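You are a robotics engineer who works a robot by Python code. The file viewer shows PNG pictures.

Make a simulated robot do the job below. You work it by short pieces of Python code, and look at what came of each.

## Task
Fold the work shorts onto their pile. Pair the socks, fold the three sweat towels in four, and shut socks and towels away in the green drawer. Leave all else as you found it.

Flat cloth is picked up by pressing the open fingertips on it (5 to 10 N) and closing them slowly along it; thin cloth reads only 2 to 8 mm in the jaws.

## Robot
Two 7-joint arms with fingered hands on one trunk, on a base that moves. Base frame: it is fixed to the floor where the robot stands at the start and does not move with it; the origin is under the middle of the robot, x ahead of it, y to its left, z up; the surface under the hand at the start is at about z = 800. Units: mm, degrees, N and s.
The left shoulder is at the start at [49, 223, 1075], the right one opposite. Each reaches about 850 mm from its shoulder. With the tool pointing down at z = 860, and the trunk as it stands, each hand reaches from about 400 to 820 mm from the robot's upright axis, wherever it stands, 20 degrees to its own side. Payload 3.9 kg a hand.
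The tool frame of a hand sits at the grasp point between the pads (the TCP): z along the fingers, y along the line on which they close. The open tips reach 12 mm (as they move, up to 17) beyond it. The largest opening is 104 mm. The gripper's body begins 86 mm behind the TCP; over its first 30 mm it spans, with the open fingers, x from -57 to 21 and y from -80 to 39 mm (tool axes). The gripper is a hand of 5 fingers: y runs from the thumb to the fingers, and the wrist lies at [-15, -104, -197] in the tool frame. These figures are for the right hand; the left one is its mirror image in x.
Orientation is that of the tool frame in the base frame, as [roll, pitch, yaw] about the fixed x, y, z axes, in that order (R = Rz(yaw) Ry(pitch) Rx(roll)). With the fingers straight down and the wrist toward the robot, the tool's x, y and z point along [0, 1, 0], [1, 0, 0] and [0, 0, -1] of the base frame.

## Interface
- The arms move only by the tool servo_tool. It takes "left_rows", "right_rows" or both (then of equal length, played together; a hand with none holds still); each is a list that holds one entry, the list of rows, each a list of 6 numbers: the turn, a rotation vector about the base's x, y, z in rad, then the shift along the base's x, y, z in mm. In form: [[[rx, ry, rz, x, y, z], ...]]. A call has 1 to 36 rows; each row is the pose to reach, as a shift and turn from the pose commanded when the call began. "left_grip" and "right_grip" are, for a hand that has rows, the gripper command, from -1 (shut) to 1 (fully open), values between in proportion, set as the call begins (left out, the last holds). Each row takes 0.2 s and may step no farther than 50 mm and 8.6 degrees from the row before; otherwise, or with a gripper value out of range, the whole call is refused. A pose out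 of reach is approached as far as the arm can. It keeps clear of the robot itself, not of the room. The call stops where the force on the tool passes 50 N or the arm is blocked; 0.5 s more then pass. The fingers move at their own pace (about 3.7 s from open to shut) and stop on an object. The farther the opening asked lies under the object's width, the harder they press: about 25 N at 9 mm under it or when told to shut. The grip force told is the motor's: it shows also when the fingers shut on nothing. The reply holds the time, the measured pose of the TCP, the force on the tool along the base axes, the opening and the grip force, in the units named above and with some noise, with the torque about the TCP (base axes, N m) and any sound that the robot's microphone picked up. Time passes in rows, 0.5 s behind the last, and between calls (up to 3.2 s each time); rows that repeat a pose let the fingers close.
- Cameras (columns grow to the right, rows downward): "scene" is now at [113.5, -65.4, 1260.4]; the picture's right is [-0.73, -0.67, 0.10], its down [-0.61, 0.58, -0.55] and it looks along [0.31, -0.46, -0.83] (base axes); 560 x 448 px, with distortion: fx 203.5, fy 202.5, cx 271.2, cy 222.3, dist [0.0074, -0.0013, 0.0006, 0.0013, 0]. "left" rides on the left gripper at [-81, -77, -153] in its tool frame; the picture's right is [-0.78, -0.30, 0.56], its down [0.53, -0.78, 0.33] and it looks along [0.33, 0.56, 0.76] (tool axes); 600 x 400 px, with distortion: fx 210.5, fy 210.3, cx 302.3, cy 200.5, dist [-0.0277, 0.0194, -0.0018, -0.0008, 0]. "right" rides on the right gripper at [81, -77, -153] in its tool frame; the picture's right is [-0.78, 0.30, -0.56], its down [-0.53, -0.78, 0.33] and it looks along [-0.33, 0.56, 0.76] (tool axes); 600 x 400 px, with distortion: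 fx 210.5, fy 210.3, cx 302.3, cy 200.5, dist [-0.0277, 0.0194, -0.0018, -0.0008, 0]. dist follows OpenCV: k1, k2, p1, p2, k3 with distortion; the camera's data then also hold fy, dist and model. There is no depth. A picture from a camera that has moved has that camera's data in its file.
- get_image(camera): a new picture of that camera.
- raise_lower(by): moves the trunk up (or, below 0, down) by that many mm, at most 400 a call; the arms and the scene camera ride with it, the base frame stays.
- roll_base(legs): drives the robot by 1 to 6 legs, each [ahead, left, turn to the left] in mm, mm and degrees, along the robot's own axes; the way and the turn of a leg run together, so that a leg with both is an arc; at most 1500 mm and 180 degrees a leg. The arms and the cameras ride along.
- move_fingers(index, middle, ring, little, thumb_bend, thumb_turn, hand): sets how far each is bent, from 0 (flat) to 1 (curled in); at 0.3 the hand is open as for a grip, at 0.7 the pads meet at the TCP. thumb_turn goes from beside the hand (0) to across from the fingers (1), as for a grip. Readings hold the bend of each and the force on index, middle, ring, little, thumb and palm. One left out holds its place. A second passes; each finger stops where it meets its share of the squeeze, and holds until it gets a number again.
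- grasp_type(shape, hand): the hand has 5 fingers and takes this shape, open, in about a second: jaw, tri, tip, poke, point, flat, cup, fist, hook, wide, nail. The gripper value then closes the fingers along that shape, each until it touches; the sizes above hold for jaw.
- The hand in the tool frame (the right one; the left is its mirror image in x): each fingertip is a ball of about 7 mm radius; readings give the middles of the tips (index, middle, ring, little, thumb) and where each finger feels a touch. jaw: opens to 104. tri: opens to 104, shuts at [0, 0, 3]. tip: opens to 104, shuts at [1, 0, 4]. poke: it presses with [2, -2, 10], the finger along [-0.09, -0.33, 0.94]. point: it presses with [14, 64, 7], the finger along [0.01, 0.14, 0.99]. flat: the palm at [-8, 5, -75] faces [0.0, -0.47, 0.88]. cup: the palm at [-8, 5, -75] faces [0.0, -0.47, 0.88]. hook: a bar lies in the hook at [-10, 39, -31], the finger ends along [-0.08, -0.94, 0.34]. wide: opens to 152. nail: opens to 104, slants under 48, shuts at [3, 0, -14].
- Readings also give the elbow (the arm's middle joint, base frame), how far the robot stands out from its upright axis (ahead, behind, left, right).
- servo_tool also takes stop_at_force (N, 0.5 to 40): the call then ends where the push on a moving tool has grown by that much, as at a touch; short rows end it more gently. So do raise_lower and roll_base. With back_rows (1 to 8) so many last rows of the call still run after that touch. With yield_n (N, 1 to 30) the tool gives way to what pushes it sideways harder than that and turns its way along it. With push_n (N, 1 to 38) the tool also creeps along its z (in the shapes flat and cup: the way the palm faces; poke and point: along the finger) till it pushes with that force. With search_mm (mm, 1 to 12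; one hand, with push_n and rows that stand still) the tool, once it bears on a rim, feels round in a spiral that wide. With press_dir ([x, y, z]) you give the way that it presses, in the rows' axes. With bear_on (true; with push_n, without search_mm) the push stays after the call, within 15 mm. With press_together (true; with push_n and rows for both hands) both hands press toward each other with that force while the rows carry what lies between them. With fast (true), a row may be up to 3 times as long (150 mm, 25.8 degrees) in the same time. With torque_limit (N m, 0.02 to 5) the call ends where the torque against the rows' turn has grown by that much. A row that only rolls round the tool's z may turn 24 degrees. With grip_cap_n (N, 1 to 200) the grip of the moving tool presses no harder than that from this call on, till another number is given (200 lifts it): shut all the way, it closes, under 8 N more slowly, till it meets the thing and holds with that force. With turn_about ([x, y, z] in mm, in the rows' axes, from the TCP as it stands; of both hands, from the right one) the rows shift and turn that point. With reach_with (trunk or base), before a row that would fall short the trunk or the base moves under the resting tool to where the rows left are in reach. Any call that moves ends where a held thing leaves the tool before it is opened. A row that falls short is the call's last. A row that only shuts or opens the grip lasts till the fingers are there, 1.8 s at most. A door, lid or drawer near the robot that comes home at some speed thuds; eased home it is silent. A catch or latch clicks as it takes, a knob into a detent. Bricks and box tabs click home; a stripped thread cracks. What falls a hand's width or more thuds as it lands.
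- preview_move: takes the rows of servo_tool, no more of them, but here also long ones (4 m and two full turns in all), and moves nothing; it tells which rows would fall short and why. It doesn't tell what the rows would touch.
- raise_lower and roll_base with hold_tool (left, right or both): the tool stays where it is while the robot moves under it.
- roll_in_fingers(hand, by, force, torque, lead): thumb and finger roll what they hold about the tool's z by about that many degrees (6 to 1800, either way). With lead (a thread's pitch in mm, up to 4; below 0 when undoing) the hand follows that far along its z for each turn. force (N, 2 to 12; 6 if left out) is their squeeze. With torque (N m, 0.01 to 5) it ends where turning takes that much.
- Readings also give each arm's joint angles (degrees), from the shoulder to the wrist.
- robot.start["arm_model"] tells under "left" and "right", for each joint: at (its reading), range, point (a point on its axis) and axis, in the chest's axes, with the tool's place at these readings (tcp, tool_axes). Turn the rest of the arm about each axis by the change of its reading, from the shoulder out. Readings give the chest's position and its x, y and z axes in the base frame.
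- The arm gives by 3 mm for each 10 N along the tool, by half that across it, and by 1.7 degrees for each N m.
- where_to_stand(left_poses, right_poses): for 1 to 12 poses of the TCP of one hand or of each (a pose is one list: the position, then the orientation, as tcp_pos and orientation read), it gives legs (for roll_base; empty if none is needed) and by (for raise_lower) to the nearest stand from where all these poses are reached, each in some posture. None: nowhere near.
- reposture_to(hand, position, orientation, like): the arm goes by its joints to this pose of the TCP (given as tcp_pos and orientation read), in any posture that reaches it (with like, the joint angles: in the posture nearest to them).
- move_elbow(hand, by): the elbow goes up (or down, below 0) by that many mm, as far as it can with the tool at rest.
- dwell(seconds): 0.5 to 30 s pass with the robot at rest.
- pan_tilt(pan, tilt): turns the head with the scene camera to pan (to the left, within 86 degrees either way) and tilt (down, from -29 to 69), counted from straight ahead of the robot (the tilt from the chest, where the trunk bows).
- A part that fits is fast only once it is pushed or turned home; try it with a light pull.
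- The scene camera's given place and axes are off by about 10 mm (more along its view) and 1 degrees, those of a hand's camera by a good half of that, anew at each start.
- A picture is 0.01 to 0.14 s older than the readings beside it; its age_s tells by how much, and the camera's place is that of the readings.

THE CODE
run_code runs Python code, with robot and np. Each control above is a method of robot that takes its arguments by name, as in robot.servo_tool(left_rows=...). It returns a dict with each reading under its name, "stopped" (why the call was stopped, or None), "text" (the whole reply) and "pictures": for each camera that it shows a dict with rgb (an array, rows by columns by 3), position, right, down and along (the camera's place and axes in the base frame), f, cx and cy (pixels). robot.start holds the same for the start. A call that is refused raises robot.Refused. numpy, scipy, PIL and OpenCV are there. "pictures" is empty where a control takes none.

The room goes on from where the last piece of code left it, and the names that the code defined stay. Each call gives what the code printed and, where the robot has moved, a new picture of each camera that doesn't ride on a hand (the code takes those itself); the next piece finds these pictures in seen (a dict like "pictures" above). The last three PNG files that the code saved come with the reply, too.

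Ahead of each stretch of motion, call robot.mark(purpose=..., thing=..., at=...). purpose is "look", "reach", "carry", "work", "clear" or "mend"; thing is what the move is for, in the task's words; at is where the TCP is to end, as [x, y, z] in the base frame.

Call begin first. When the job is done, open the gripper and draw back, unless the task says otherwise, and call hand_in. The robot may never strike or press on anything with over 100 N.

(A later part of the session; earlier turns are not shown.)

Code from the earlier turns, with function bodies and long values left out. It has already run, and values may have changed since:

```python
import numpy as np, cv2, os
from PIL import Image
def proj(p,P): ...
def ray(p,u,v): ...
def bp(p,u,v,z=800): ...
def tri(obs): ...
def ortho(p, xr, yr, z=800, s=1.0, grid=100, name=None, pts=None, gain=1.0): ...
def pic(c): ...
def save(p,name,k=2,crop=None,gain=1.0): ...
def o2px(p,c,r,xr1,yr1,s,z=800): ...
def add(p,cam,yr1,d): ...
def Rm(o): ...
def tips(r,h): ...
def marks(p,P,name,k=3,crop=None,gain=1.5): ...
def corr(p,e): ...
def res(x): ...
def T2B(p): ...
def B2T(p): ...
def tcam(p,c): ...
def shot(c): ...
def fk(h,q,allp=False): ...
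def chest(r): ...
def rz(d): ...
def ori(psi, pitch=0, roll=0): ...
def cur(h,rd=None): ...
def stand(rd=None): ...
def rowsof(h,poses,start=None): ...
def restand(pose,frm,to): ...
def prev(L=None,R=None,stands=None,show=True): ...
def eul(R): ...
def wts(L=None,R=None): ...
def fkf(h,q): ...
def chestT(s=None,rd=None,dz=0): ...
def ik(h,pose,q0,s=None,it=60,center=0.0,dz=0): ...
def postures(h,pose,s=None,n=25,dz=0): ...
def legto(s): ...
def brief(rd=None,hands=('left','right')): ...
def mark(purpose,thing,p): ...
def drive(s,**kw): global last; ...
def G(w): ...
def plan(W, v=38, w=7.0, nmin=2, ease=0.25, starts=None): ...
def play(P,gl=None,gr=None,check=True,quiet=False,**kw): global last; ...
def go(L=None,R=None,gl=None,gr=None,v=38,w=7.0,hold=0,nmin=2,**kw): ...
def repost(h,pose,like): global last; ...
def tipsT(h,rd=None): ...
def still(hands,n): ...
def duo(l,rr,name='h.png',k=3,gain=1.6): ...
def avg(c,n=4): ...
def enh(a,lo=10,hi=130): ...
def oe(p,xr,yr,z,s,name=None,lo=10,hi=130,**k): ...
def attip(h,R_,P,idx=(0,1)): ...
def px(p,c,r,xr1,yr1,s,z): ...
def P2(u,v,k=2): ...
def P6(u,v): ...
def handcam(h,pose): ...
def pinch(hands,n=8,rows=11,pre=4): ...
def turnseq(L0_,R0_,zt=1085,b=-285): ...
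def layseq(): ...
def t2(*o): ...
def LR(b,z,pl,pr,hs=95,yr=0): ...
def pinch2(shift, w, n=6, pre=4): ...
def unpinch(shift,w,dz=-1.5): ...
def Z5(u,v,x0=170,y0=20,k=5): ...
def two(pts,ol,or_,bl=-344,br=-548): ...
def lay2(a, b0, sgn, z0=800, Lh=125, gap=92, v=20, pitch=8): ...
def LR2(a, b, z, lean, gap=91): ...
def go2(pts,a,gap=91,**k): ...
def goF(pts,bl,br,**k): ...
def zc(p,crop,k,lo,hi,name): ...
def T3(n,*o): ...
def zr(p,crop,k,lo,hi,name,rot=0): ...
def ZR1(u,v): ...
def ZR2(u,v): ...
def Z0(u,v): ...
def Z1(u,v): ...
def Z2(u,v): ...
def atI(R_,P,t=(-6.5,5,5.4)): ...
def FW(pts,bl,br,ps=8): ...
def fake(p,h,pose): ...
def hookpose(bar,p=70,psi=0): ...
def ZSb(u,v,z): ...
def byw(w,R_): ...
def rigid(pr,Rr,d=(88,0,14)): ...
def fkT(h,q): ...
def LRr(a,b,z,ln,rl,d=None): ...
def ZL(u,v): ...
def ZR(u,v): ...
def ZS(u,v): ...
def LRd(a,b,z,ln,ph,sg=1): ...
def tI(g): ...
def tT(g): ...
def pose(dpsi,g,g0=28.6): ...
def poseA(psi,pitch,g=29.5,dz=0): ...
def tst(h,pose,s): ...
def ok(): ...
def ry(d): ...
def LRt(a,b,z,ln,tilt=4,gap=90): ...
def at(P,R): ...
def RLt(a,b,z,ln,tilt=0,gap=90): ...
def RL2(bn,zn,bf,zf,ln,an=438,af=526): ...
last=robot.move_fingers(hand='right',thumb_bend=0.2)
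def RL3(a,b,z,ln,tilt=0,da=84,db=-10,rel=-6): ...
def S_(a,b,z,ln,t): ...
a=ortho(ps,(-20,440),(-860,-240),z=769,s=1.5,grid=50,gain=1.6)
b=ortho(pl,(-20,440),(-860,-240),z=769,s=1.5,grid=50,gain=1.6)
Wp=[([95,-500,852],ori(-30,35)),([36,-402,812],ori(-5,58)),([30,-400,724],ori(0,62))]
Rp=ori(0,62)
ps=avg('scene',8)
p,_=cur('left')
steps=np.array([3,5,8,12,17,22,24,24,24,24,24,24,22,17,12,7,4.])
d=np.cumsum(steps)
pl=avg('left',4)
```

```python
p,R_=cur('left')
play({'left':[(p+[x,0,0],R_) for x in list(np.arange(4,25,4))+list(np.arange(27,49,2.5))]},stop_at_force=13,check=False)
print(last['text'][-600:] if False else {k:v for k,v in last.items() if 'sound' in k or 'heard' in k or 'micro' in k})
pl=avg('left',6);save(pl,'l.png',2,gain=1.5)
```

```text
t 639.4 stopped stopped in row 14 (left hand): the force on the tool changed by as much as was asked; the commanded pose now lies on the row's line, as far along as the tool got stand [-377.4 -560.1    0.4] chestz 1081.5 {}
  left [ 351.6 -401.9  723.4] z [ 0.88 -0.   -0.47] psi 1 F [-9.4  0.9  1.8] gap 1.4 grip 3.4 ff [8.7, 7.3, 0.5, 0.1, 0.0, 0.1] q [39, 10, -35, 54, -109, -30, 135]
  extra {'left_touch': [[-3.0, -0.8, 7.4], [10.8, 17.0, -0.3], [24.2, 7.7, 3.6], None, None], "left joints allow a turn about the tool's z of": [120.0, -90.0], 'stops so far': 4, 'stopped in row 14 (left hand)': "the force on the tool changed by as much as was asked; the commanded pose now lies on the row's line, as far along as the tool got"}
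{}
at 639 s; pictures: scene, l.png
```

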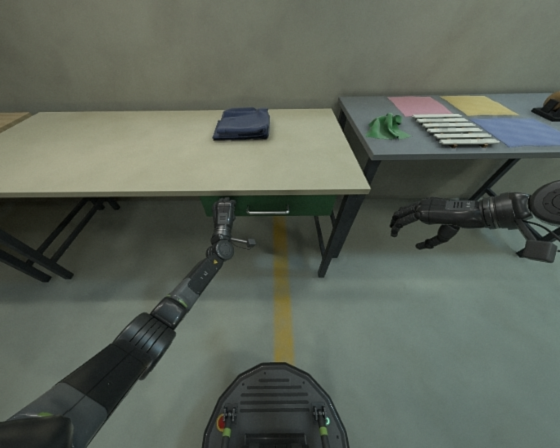

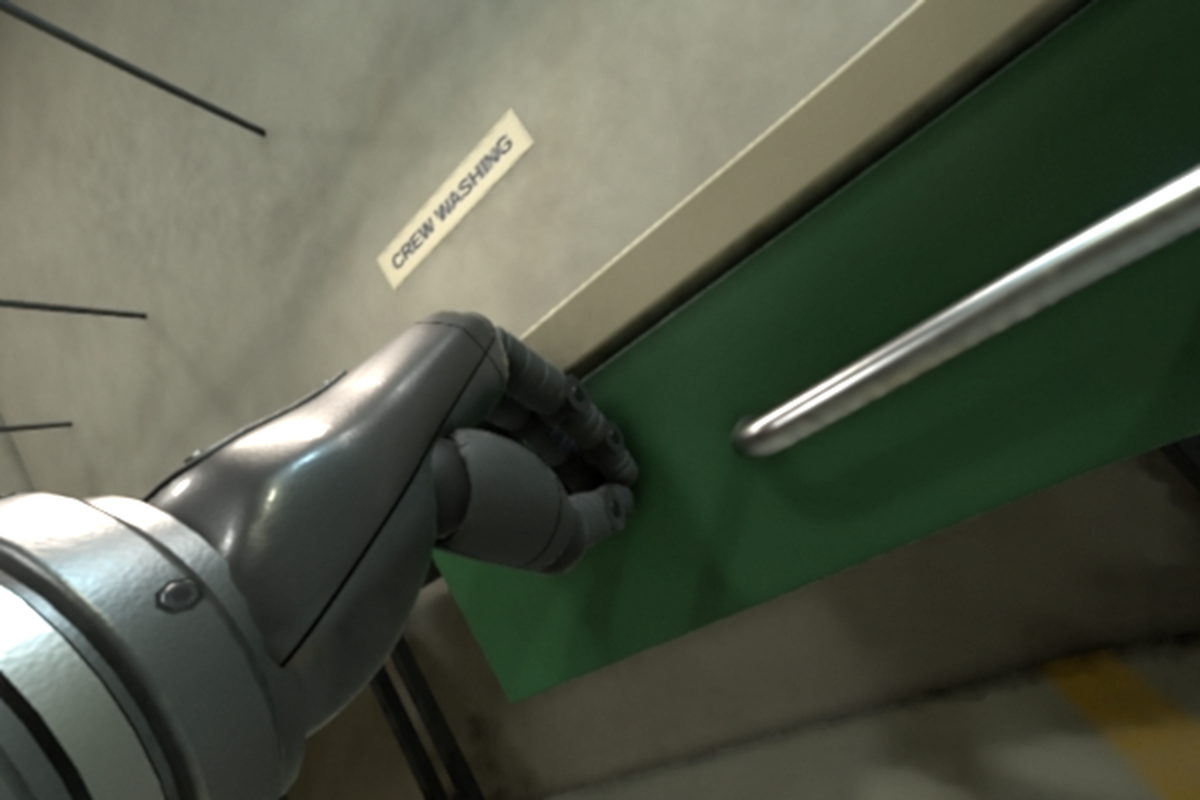

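```python
print(last['text'][:300])
p0=tcam(robot.start['pictures']['scene'],'scene') if 'pictures' in robot.start else None
names=[k for k,v in globals().items() if isinstance(v,dict) and 'rgb' in v and 'position' in v]
print([(k,globals()[k]['position'].round().astype(int).tolist()) for k in names])
ps=avg('scene',10)
a=ortho(ps,(250,450),(-860,-240),z=711,s=2.5,grid=50,gain=2.2)
ims=[a]
if p0 is not None:
    print(p0['position']);ims.append(ortho(p0,(250,450),(-860,-240),z=711,s=2.5,grid=50,gain=2.2))
ims.append(ortho(pl,(250,450),(-860,-240),z=769,s=2.5,grid=50,gain=2.2))
Image.fromarray(np.vstack(ims)).save('o.png')
```

```text
t: 639.4
left_tcp_pos: [264.4, -463.9, 723.4]
left_orientation: [118.0, 0.3, 78.6]
left_contact_force: [-9.0, 2.8, 1.8]
left_moment: [-0.01, -0.07, -0.14]
left_finger_gap: 1.4
left_grasp_force: 3.4
left_shape: jaw
left_bend: [0.73, 0.73, 0.71, 0.71, 0.67, 1.0]
left_finger forces: [8.7, 7.3, 0.5, 0.1
[('c', [157, -755, 1068]), ('S0', [114, -65, 1260]), ('L0', [358, -137, 1283]), ('R0', [305, -388, 1061]), ('s0', [309, -647, 1291]), ('s1', [127, 57, 1284]), ('l0', [379, -59, 1280]), ('r0', [511, -881, 1049]), ('S2', [125, -2, 1244]), ('s2', [123, 21, 1263]), ('s3', [313, 189, 1263]), ('rr', [157, -740, 819]), ('pl', [185, -480, 728]), ('c31', [433, 105, 1185]), ('S4', [312, -517, 1263]), ('SP', [312, -517, 1263]), ('S5', [193, -451, 1263]), ('pr', [-72, -921, 1023]), ('SP2', [189, -756, 1265]), ('LP2', [395, -678, 1050]), ('RP2', [436, -913, 1049]), ('ps', [-233, -561, 1290]), ('r0s', [512, -884, 1129]), ('p0', [120, -39, 1279])]
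[ 120.10821183  -38.60666884 1278.8841035 ]
at 639 s; pictures: o.png
```

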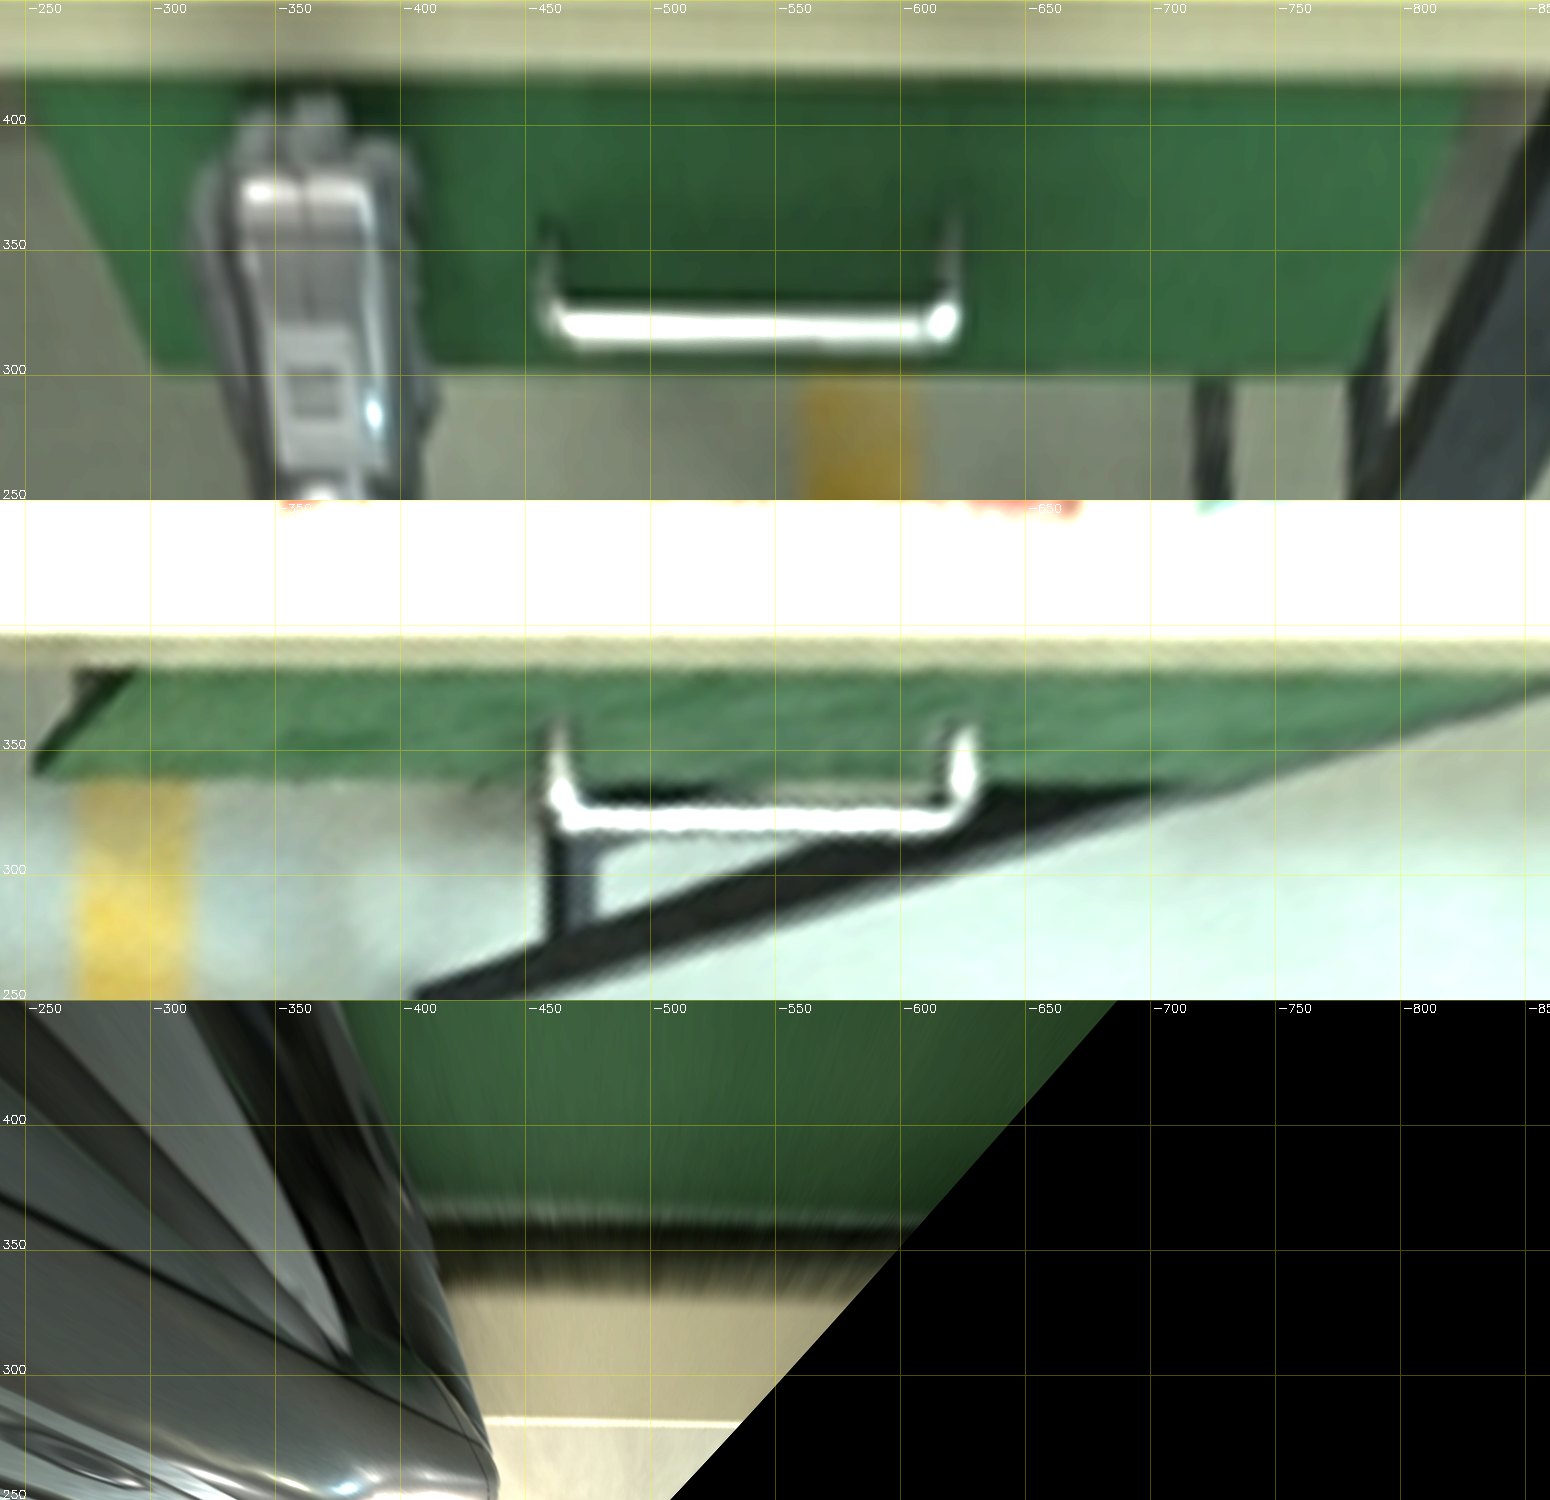

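```python
p,R_=cur('left');pR,RR=cur('right')
mark('clear','green drawer',[130,-385,760])
go(L=[(p+[-50,0,0],R_),([130,-385,760],ori(0,55))],R=[(pR,RR),(pR,RR)],gl=1,gr=1,v=22,hold=4);ok()
ps=avg('scene',10)
save(ps,'s.png',2.5,gain=1.15)
zr(ps,(195,90,295,155),12,10,200,'z.png')
ortho(ps,(250,450),(-860,-240),z=711,s=2.5,grid=50,gain=2.2,name='o.png');
```

```text
t 643.3 stopped None stand [-377.6 -560.1    0.4] chestz 1081.5 {}
  left [ 132.9 -382.7  759.9] z [ 0.82  0.01 -0.57] psi -1 F [ 3.5  0.6 -0.2] gap 101.5 grip 0.1 ff [0.0, 0.1, 0.0, 0.0, 0.0, 0.0] q [-2, 18, -21, 114, -65, -27, 76]
  right [  57.  -881.1  890.1] z [ 0.1   0.14 -0.99] psi 55 F [-0.8 -0.1  0. ] gap 96.7 grip 0.1 ff [0.0, 0.1, 0.0, 0.0, 0.1, 0.1] q [123, 88, -118, 112, -60, 49, 137]
  extra {'left_mean force': [3.68, -0.14, -0.13], 'right_mean force': [-0.72, -0.05, 0.28], "left joints allow a turn about the tool's z of": [310.0, -40.0], "right joints allow a turn about the tool's z of": [20.0, -330.0], 'stops so far': 4}
at 643 s; pictures: scene, s.png, z.png, o.png
```

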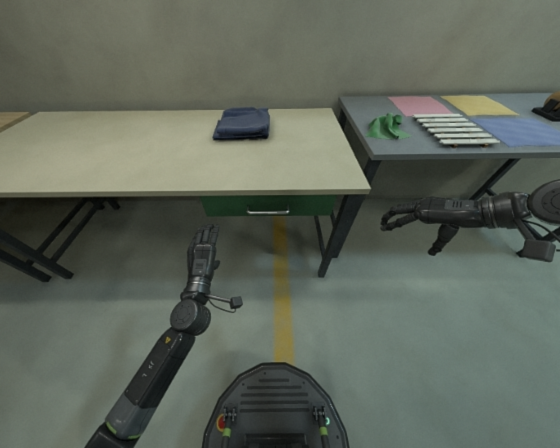

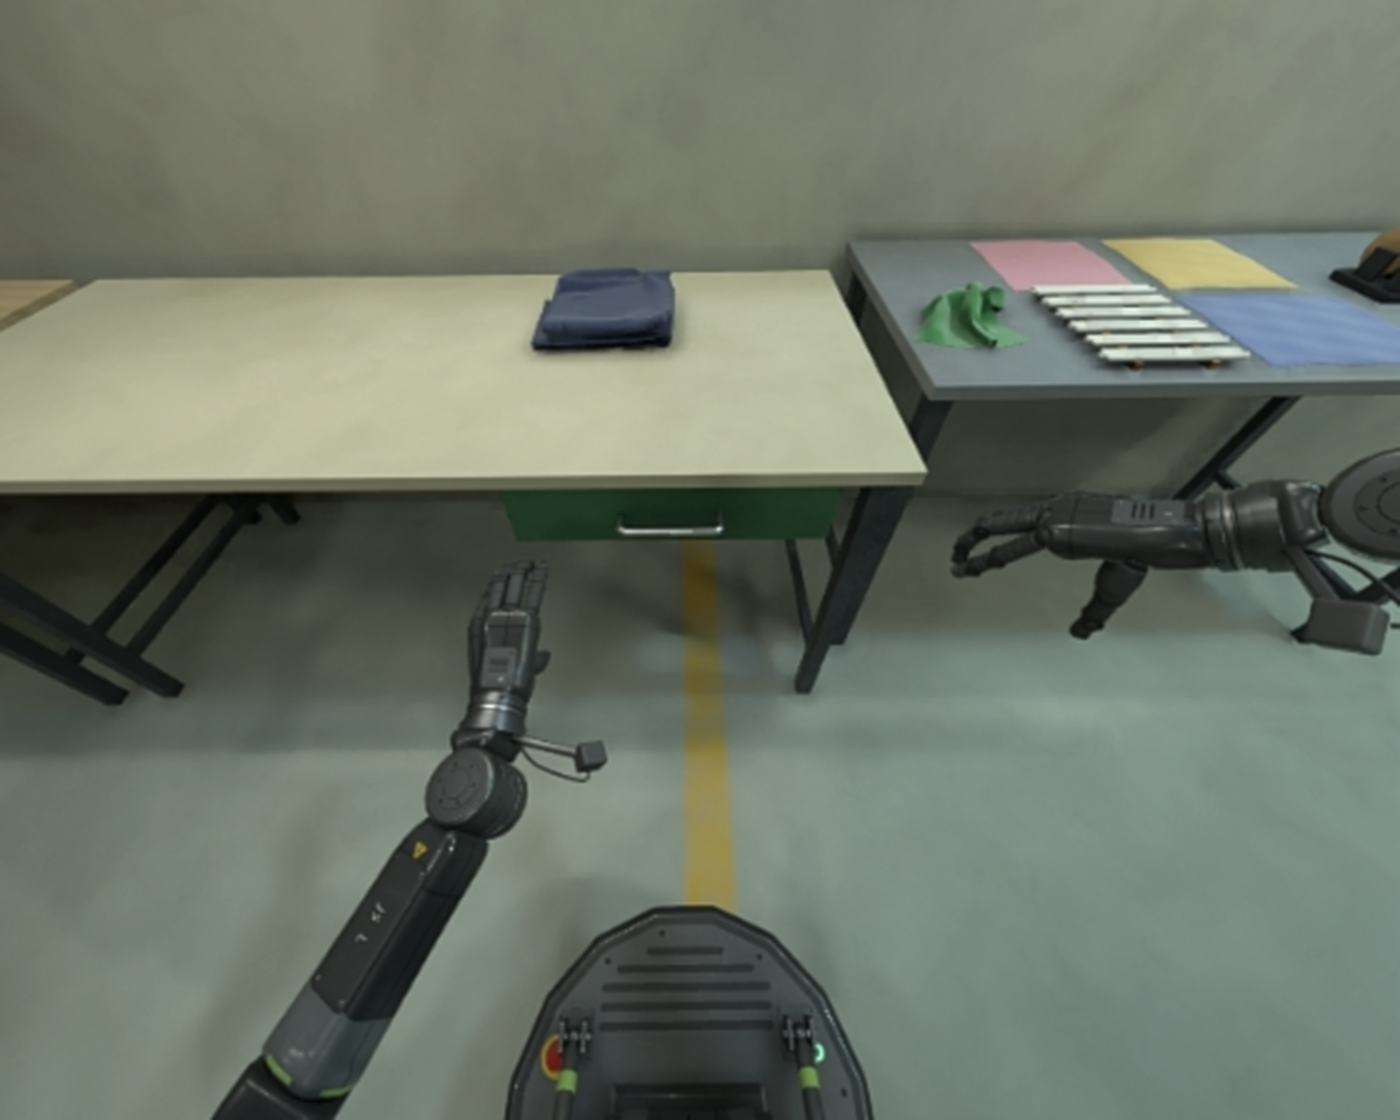

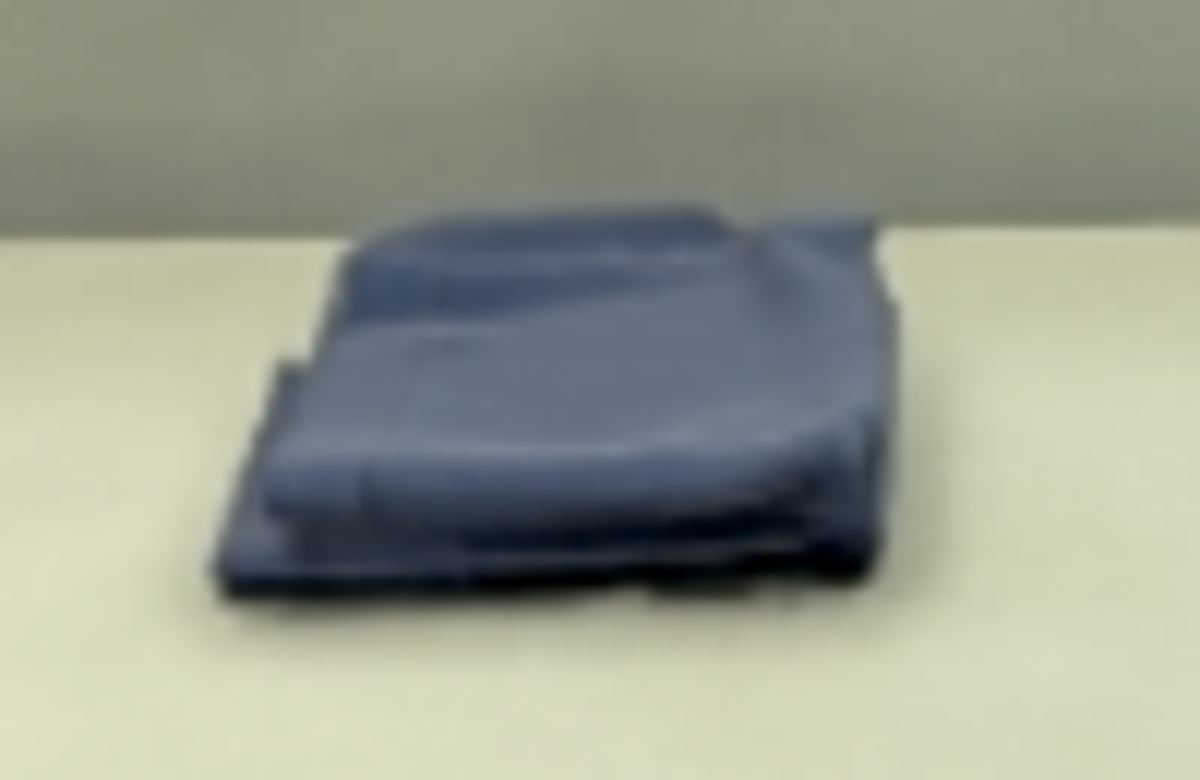

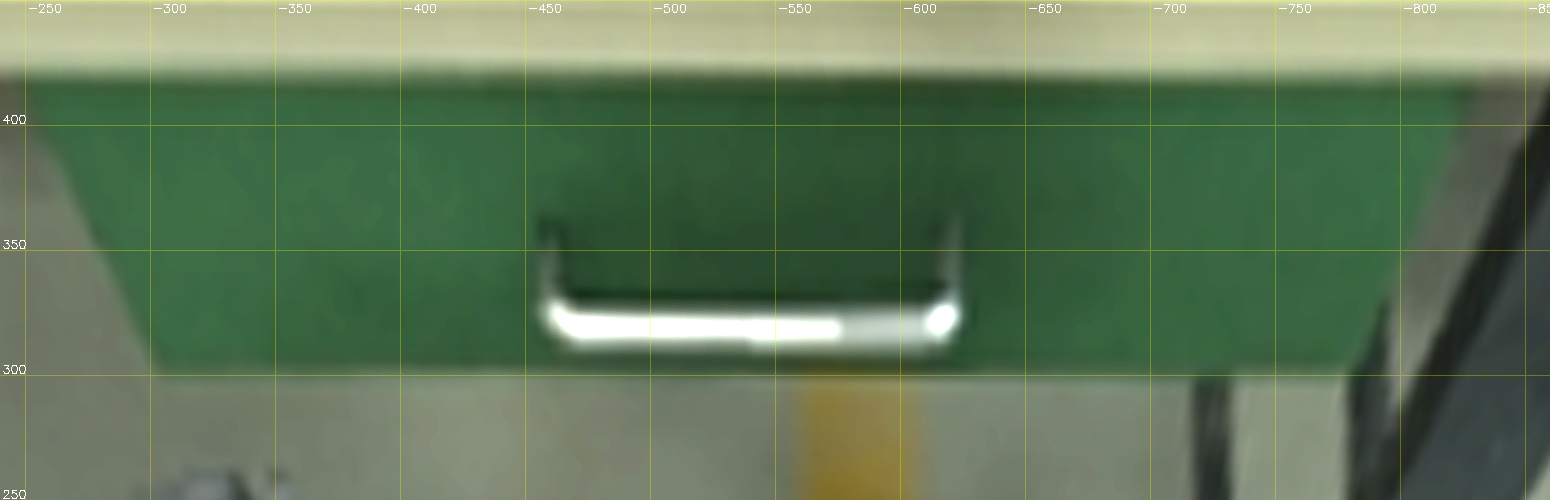

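Request:
hand_in()

```text
Handed in.
```

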